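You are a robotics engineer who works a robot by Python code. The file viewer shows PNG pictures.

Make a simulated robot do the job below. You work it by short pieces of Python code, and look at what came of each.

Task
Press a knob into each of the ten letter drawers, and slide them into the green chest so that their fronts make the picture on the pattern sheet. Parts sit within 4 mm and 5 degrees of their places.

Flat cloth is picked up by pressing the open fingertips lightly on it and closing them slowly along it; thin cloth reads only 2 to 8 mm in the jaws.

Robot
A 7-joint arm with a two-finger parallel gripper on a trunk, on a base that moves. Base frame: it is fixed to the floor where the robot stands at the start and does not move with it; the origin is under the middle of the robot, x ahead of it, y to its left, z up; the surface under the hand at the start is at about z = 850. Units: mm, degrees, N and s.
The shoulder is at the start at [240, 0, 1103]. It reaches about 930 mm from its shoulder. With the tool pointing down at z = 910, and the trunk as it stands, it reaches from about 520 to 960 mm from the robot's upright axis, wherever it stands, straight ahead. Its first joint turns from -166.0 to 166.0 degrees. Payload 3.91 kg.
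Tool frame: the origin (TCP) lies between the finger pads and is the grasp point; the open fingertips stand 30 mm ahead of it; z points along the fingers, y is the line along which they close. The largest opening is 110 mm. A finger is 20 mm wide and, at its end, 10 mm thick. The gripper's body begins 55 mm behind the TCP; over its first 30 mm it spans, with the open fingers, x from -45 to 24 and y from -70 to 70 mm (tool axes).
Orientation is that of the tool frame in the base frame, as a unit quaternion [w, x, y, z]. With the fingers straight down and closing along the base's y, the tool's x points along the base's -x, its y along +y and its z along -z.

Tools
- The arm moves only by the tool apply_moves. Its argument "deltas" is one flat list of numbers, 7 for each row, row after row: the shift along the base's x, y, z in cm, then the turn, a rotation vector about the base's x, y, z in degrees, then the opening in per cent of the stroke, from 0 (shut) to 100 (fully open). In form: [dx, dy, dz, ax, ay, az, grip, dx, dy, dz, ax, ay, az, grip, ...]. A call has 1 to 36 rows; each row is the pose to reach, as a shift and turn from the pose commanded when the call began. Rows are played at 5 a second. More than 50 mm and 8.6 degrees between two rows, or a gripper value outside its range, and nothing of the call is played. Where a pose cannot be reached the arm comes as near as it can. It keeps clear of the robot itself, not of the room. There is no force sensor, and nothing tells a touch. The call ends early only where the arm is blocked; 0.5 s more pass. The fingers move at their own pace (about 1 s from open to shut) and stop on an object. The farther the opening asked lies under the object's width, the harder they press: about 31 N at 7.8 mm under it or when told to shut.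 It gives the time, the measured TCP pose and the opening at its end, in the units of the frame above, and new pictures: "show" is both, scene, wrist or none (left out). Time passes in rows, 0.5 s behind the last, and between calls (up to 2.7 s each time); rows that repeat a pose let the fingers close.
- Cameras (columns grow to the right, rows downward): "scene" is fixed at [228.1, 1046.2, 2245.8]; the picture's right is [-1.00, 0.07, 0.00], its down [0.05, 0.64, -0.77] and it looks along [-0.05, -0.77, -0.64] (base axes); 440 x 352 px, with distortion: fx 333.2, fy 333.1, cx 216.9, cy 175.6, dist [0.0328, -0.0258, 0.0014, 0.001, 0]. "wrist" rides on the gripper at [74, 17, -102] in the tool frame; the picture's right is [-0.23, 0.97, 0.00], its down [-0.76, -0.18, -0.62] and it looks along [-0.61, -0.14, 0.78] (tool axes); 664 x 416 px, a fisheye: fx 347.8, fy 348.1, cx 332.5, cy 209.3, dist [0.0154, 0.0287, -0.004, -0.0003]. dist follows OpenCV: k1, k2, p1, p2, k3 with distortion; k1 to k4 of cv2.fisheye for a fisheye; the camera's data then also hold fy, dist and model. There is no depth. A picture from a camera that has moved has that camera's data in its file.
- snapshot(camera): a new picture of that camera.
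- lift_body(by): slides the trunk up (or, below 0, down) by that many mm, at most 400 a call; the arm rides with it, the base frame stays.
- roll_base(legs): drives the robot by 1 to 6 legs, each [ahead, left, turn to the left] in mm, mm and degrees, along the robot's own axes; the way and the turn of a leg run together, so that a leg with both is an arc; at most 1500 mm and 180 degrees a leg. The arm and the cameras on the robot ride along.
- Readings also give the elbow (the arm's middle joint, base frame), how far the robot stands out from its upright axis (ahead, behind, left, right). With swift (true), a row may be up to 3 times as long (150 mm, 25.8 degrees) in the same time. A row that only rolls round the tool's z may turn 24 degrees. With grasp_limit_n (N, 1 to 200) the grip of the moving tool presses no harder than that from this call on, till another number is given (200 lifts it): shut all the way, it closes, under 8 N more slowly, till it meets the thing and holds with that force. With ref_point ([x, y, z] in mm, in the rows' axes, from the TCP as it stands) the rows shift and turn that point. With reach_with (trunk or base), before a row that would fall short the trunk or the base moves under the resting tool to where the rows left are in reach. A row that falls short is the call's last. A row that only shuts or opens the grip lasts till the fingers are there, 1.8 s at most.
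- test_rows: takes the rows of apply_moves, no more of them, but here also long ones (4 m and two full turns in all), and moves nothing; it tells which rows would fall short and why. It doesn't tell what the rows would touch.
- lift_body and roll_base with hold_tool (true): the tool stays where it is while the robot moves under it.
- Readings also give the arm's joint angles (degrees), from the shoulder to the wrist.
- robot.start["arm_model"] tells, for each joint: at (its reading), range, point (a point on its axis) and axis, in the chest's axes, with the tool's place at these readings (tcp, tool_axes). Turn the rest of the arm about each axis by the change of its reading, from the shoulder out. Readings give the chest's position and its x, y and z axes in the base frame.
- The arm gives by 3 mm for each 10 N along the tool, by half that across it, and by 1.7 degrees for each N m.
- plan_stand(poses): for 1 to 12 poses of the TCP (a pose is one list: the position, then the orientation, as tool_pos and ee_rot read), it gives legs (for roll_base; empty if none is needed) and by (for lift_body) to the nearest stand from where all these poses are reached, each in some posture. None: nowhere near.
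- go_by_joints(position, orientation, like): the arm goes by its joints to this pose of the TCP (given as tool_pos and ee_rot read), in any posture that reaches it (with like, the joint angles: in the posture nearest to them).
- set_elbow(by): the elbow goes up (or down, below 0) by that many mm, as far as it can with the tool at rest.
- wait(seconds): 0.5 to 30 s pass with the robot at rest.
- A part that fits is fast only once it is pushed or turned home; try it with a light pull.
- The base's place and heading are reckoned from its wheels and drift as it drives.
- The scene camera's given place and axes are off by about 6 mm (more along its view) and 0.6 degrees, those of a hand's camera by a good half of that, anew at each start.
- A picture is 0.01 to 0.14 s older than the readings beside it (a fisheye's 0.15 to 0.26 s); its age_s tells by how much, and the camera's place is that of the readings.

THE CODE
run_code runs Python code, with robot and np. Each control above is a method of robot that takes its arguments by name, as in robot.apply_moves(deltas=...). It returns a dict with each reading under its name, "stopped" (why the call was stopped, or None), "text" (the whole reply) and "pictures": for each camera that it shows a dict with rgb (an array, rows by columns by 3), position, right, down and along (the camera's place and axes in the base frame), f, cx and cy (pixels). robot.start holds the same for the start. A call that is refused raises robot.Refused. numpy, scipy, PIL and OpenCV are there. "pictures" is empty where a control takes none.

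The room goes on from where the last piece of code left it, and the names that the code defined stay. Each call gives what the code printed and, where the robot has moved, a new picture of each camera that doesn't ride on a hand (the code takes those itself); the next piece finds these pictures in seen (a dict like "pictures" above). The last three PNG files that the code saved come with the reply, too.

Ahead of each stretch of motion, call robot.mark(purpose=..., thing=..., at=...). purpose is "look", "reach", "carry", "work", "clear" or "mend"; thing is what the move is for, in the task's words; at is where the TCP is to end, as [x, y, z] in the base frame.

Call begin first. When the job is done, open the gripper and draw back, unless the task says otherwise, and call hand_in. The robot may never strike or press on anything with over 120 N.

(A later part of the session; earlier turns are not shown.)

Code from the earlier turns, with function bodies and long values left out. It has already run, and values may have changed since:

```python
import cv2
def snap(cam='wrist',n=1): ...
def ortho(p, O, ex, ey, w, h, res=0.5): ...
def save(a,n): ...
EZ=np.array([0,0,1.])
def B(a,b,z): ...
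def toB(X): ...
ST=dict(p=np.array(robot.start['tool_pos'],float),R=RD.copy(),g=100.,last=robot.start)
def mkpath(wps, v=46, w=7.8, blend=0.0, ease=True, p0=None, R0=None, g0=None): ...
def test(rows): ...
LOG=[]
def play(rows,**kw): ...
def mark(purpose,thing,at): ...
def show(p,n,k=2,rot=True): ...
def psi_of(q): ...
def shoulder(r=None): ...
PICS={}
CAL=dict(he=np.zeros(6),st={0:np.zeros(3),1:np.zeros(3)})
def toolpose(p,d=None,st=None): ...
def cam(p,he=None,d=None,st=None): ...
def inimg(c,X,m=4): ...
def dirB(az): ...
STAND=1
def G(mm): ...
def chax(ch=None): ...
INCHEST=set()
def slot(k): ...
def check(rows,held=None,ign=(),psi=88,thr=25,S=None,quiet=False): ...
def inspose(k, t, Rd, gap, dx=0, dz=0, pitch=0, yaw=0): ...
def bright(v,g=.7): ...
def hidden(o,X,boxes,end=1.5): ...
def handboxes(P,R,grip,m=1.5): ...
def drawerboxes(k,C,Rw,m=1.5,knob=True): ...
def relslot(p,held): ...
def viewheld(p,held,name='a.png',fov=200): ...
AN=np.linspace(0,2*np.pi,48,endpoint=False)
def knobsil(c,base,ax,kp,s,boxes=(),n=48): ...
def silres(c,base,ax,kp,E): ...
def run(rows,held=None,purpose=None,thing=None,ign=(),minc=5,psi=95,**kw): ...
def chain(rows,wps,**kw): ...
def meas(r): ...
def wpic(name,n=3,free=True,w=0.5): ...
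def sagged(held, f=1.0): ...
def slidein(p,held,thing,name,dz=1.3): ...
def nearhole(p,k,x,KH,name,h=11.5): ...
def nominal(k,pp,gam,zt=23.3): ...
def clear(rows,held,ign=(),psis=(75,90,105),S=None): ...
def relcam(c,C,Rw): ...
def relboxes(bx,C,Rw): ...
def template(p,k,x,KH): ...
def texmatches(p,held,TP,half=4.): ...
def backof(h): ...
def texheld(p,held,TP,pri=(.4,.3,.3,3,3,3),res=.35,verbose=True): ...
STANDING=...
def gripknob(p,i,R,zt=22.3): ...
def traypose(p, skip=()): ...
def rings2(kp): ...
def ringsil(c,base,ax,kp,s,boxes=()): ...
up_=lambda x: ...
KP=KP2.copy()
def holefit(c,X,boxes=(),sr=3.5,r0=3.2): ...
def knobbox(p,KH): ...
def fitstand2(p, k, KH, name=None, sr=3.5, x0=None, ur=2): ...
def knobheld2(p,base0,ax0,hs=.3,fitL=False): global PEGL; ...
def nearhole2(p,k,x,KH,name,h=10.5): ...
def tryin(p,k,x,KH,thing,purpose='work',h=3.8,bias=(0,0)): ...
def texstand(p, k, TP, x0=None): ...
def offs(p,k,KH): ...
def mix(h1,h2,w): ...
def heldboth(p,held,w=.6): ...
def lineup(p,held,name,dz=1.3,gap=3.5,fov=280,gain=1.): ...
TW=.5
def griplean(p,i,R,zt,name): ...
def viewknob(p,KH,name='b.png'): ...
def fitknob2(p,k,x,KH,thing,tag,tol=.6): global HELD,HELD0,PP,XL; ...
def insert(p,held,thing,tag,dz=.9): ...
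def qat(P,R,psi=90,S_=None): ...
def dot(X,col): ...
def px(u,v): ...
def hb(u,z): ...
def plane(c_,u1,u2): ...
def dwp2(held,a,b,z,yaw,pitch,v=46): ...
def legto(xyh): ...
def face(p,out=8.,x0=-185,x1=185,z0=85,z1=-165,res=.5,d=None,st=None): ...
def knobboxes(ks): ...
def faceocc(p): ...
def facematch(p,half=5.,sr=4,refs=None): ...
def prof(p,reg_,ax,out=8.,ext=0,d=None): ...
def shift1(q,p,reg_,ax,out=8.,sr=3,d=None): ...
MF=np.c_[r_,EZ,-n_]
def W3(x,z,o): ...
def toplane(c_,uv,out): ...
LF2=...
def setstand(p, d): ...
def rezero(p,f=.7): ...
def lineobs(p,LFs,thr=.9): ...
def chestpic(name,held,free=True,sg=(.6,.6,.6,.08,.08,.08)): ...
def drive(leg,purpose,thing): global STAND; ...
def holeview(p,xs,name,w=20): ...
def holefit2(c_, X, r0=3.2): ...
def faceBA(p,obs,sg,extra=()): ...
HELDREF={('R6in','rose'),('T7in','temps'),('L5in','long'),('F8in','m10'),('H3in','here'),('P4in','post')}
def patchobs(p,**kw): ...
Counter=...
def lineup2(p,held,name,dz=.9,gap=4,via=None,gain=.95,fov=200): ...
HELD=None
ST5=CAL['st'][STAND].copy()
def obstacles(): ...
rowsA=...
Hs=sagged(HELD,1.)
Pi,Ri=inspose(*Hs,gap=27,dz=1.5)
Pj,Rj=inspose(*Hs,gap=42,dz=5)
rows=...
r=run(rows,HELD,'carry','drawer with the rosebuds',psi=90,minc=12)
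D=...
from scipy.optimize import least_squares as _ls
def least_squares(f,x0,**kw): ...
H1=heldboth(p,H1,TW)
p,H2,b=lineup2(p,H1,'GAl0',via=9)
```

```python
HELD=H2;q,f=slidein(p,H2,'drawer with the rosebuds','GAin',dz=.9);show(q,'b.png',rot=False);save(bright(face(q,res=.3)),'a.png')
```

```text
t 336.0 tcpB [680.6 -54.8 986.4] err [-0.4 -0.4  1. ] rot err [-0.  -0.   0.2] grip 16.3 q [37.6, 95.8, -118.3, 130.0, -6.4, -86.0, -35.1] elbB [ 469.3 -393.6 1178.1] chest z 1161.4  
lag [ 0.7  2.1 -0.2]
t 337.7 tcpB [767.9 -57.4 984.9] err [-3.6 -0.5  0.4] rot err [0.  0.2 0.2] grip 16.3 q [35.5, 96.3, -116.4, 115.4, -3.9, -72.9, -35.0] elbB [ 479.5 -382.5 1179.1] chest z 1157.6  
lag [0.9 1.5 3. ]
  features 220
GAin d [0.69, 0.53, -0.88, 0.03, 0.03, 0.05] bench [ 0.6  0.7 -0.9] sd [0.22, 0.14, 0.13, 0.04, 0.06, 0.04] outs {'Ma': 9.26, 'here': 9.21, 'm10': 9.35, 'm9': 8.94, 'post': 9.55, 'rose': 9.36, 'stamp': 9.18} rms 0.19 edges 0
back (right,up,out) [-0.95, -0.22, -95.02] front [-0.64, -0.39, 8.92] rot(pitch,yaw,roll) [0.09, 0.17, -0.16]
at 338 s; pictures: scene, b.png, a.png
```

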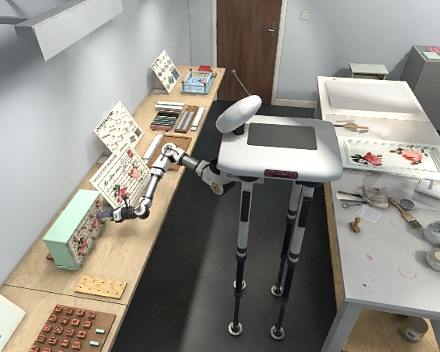

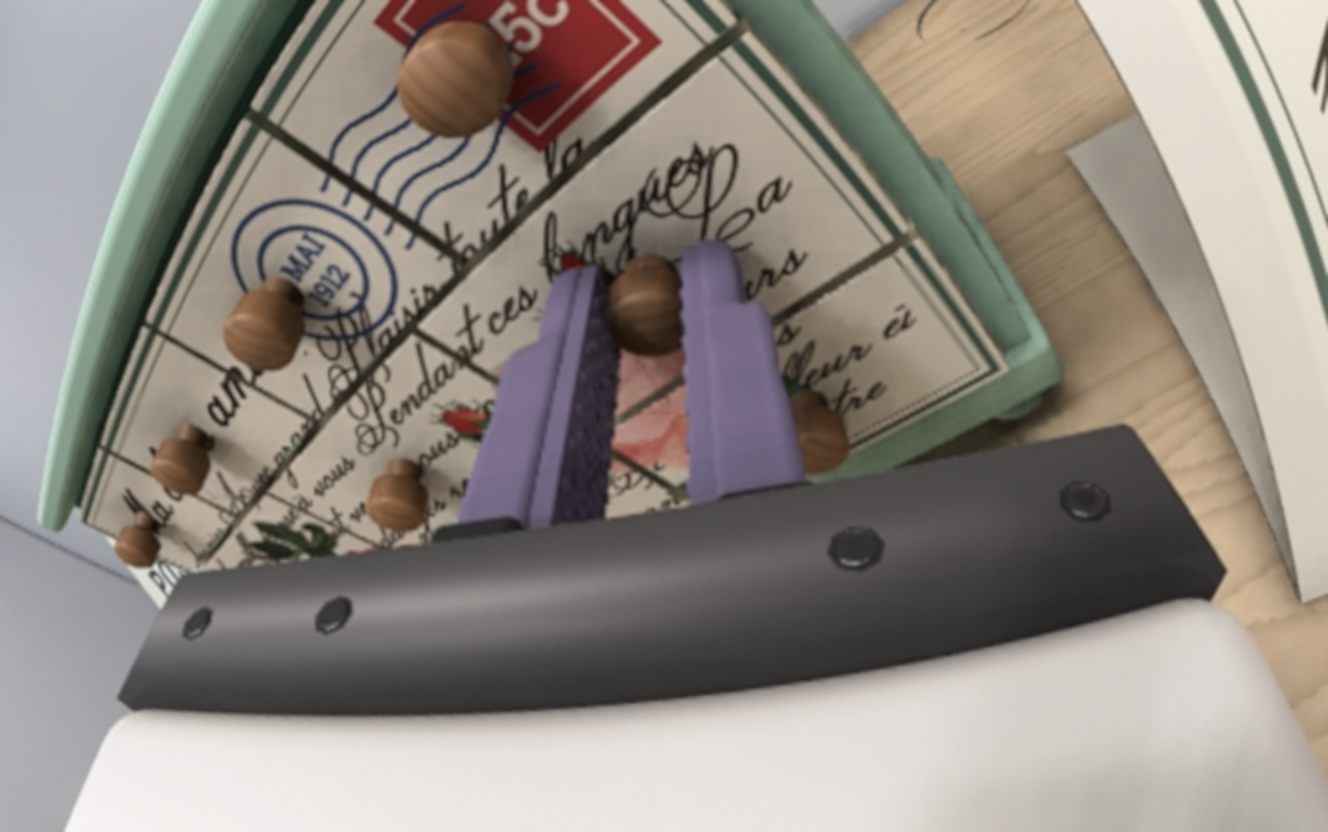

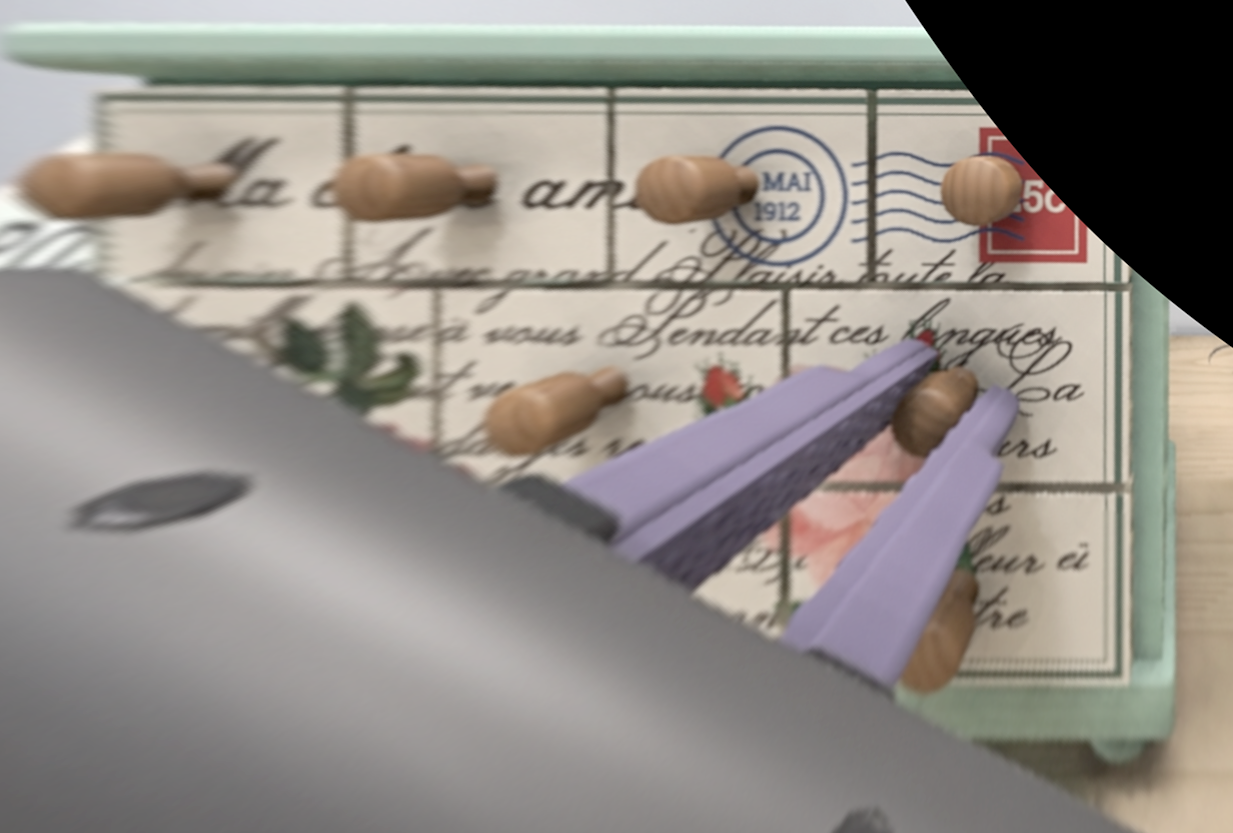

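```python
INCHEST.add('m8');HELD=None
n_,r_=chax();P0=ST['p'].copy();Pe=P0-n_*125+[0,0,5]
rows0=mkpath([(P0,ST['R'],G(30))])
rows1=chain(rows0,[(P0-n_*45,None,G(34),30),(Pe,None,100,25)],blend=.5)
print(clear(rows1[3:],None)[:4]);test(rows1)
mark('clear','drawer with the rosebuds',Pe)
play(rows1[:1]);r=play(rows1[1:])
p=chestpic('END',None);show(p,'b.png',rot=False);save(bright(face(p,out=9.2,res=.3)),'a.png')
```

```text
[(('fingers', 'knob_m8'), 28), (('fingers', 'knob_rose'), 43), (('fingers', 'chest'), 45), (('fingers', 'knob_stamp'), 47)]
every row is in reach
t 338.9 tcpB [770.2 -57.1 985. ] err [-1.3 -0.3  0.5] rot err [0.1 0.4 0.2] grip 17.0 q [35.6, 96.4, -116.2, 115.2, -3.6, -72.5, -35.2] elbB [ 478.9 -385.3 1181.1] chest z 1156.4  
t 341.3 tcpB [647.2 -52.7 988.6] err [ 0.7  1.1 -0.9] rot err [ 0.1  0.1 -0.1] grip 110.0 q [37.6, 96.3, -118.2, 135.5, -5.8, -91.3, -35.3] elbB [ 467.3 -394.  1176.2] chest z 1153.6  
  features 429
END d [0.6, -0.06, -0.29, -0.05, 0.08, -0.02] bench [ 0.6  0.1 -0.3] sd [0.28, 0.17, 0.2, 0.04, 0.06, 0.06] outs {'Ma': 9.37, 'here': 9.11, 'long': 8.8, 'm10': 9.54, 'm9': 8.66, 'post': 9.4, 'rose': 9.27, 'stamp': 9.43, 'temps': 9.15} rms 0.14 edges 0
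at 342 s; pictures: scene, b.png, a.png
```

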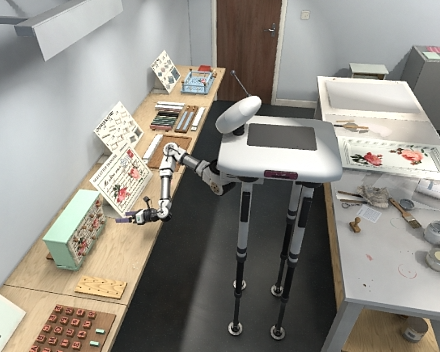

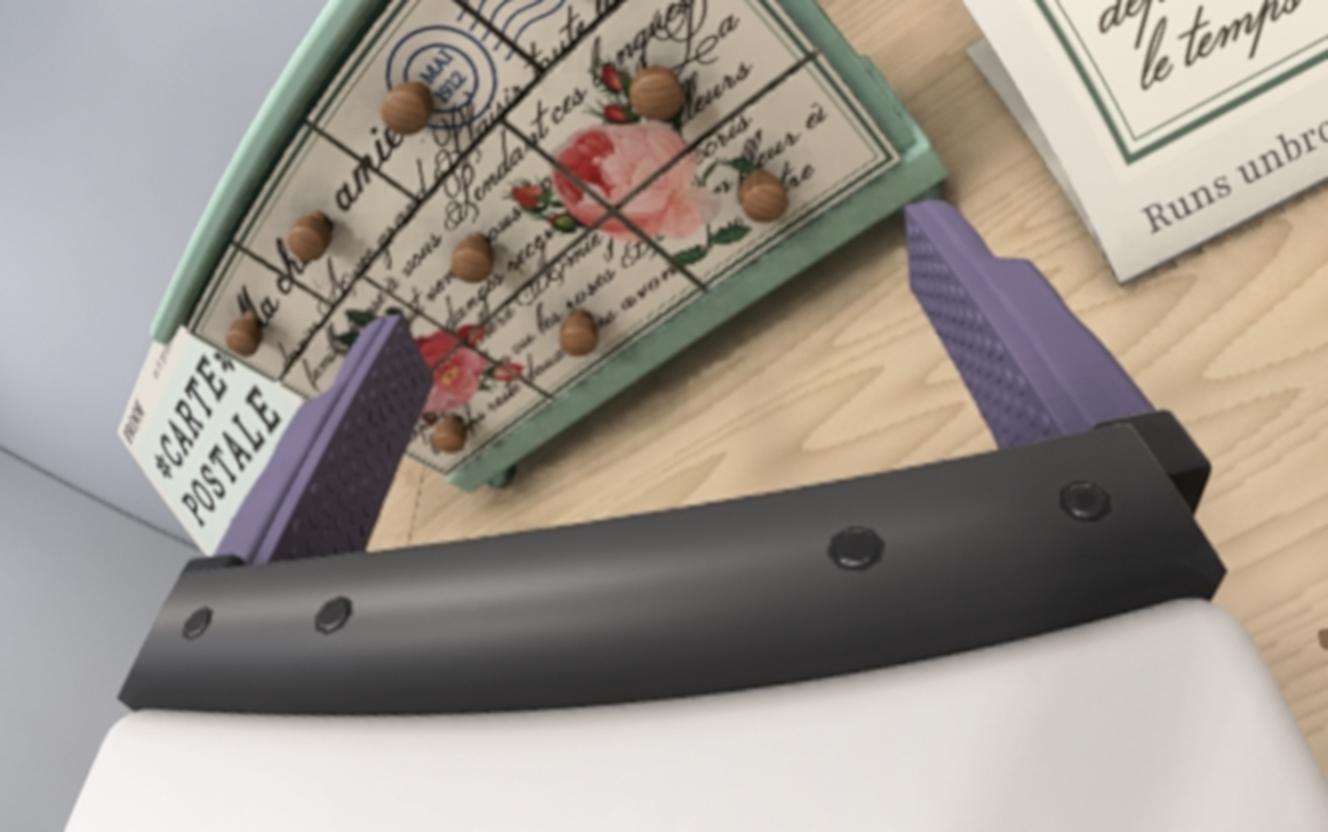

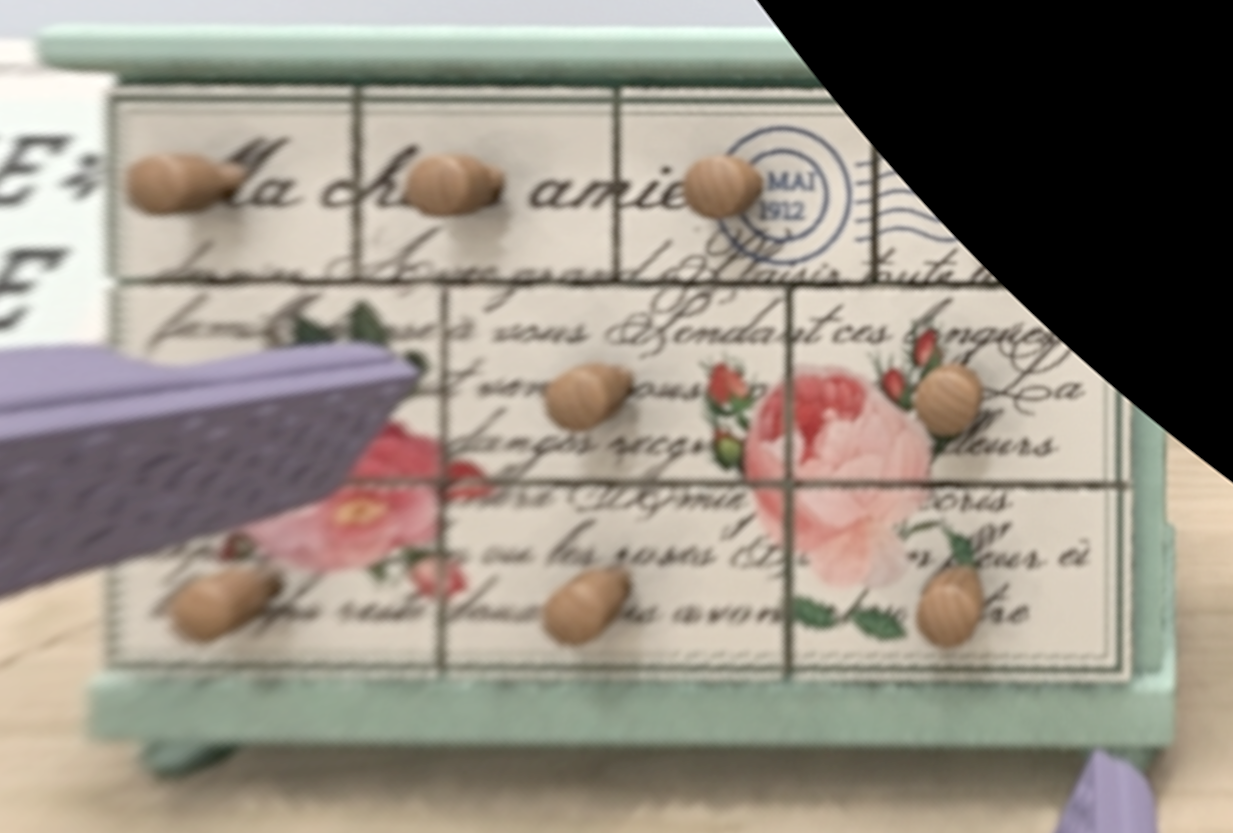

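```python
n_,r_=chax();PICS['GAin']['inchest']=set(INCHEST)
for kk in ['Ma','here','post','stamp','m10','m9','m8','temps','long','rose']:
    cs=[]
    for nm in ('END','GAin','GAl0','G9in','G9l0','F8in','KAa'):
        q=PICS[nm];inc=q.get('inchest',INCHEST-{'m8'})
        if kk not in inc or (nm,kk) in HELDREF or (nm,kk)==('GAin','m8'): continue
        c_=cam(q);bx=handboxes(*toolpose(q),q['grip'],2)
        if q.get('held') and q['held'][0] not in inc: P_,R_=toolpose(q);bx+=drawerboxes(q['held'][0],P_+R_@q['held'][1],R_@q['held'][2],2)
        Xs=slot(kk)-n_*20+10*np.c_[np.cos(AN[::6]),np.sin(AN[::6])]@np.array([r_,EZ])
        if inimg(c_,Xs,5) and not hidden(c_['position'],Xs,bx,0).any(): cs.append(c_)
    y=np.array([0,-.6,9.2]);Xk=lambda y:slot(kk)+MF@y
    for s in (4,2.5,1.5):
        E=[knobsil(c_,Xk(y),-n_,KP,s) for c_ in cs]
        y=_ls(lambda y:np.r_[np.concatenate([silres(c_,Xk(y),-n_,KP,e) for c_,e in zip(cs,E)])/.5,(y-[0,-.6,9.2])/[.7,.7,5]],y,loss='soft_l1').x
    print(kk,len(cs),'knob base (right,up,out)',y.round(1).tolist())
sp=snap('scene',6);s0=robot.start['pictures']['scene']['rgb']
save(np.hstack([cv2.resize(im[60:352,0:230],None,fx=3,fy=3,interpolation=cv2.INTER_CUBIC) for im in (s0,sp['rgb'])]),'a.png')
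e2=dirB(83.6);e1=dirB(-6.4);sl=np.radians(58);up=e1*np.cos(sl)+EZ*np.sin(sl)
save(bright(ortho(cam(PICS['WB']),B(695,-352,855)+up*305+e2*215,-e2,-up,430,310,.45)),'b.png')
```

```text
Ma 4 knob base (right,up,out) [-0.4, 0.3, 9.4]
here 6 knob base (right,up,out) [0.1, 0.0, 9.5]
post 3 knob base (right,up,out) [-0.5, -0.4, 9.5]
stamp 1 knob base (right,up,out) [-0.0, -0.6, 10.4]
m10 1 knob base (right,up,out) [-0.1, -0.1, 8.7]
m9 1 knob base (right,up,out) [-1.2, -0.4, 8.0]
m8 1 knob base (right,up,out) [-0.2, 0.1, 11.1]
temps 1 knob base (right,up,out) [-0.7, -0.1, 9.3]
long 2 knob base (right,up,out) [0.0, 0.1, 10.9]
rose 3 knob base (right,up,out) [-0.2, -0.3, 9.6]
at 342 s; pictures: a.png, b.png
```

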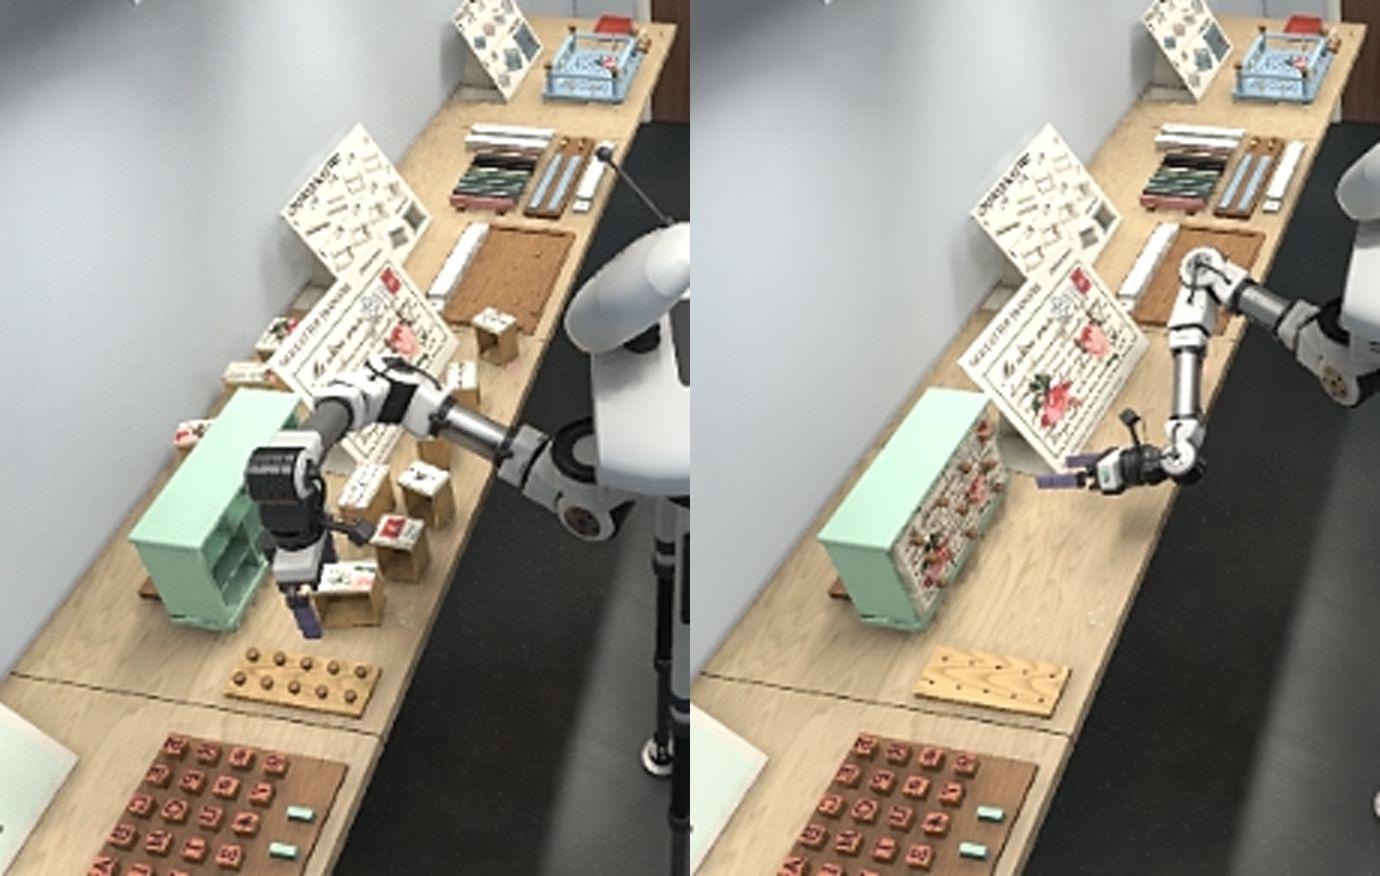

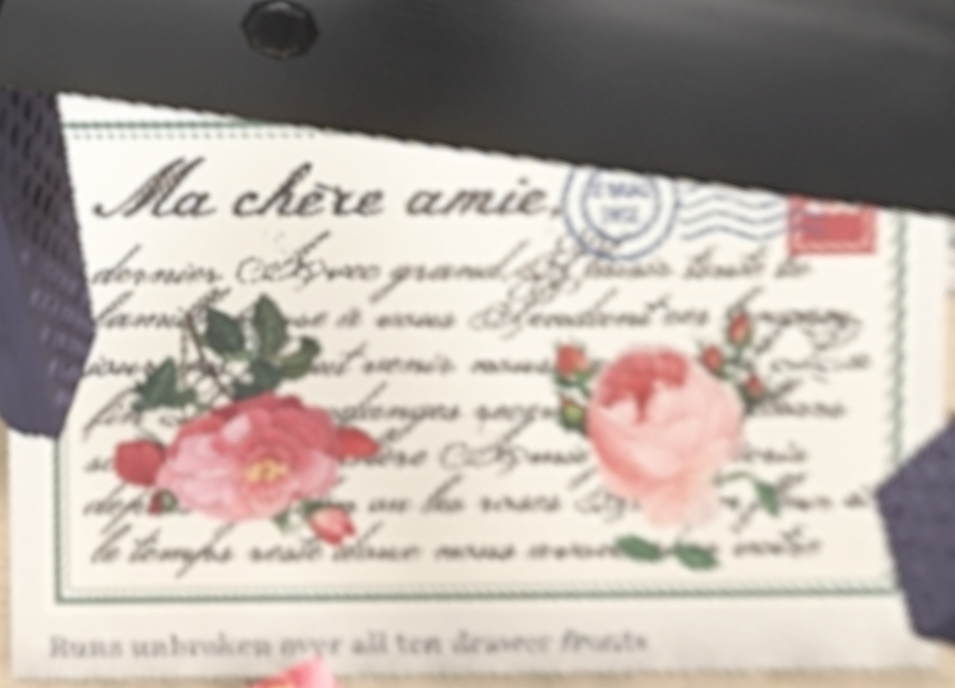

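Request:
hand_in()

```text
Handed in.
```

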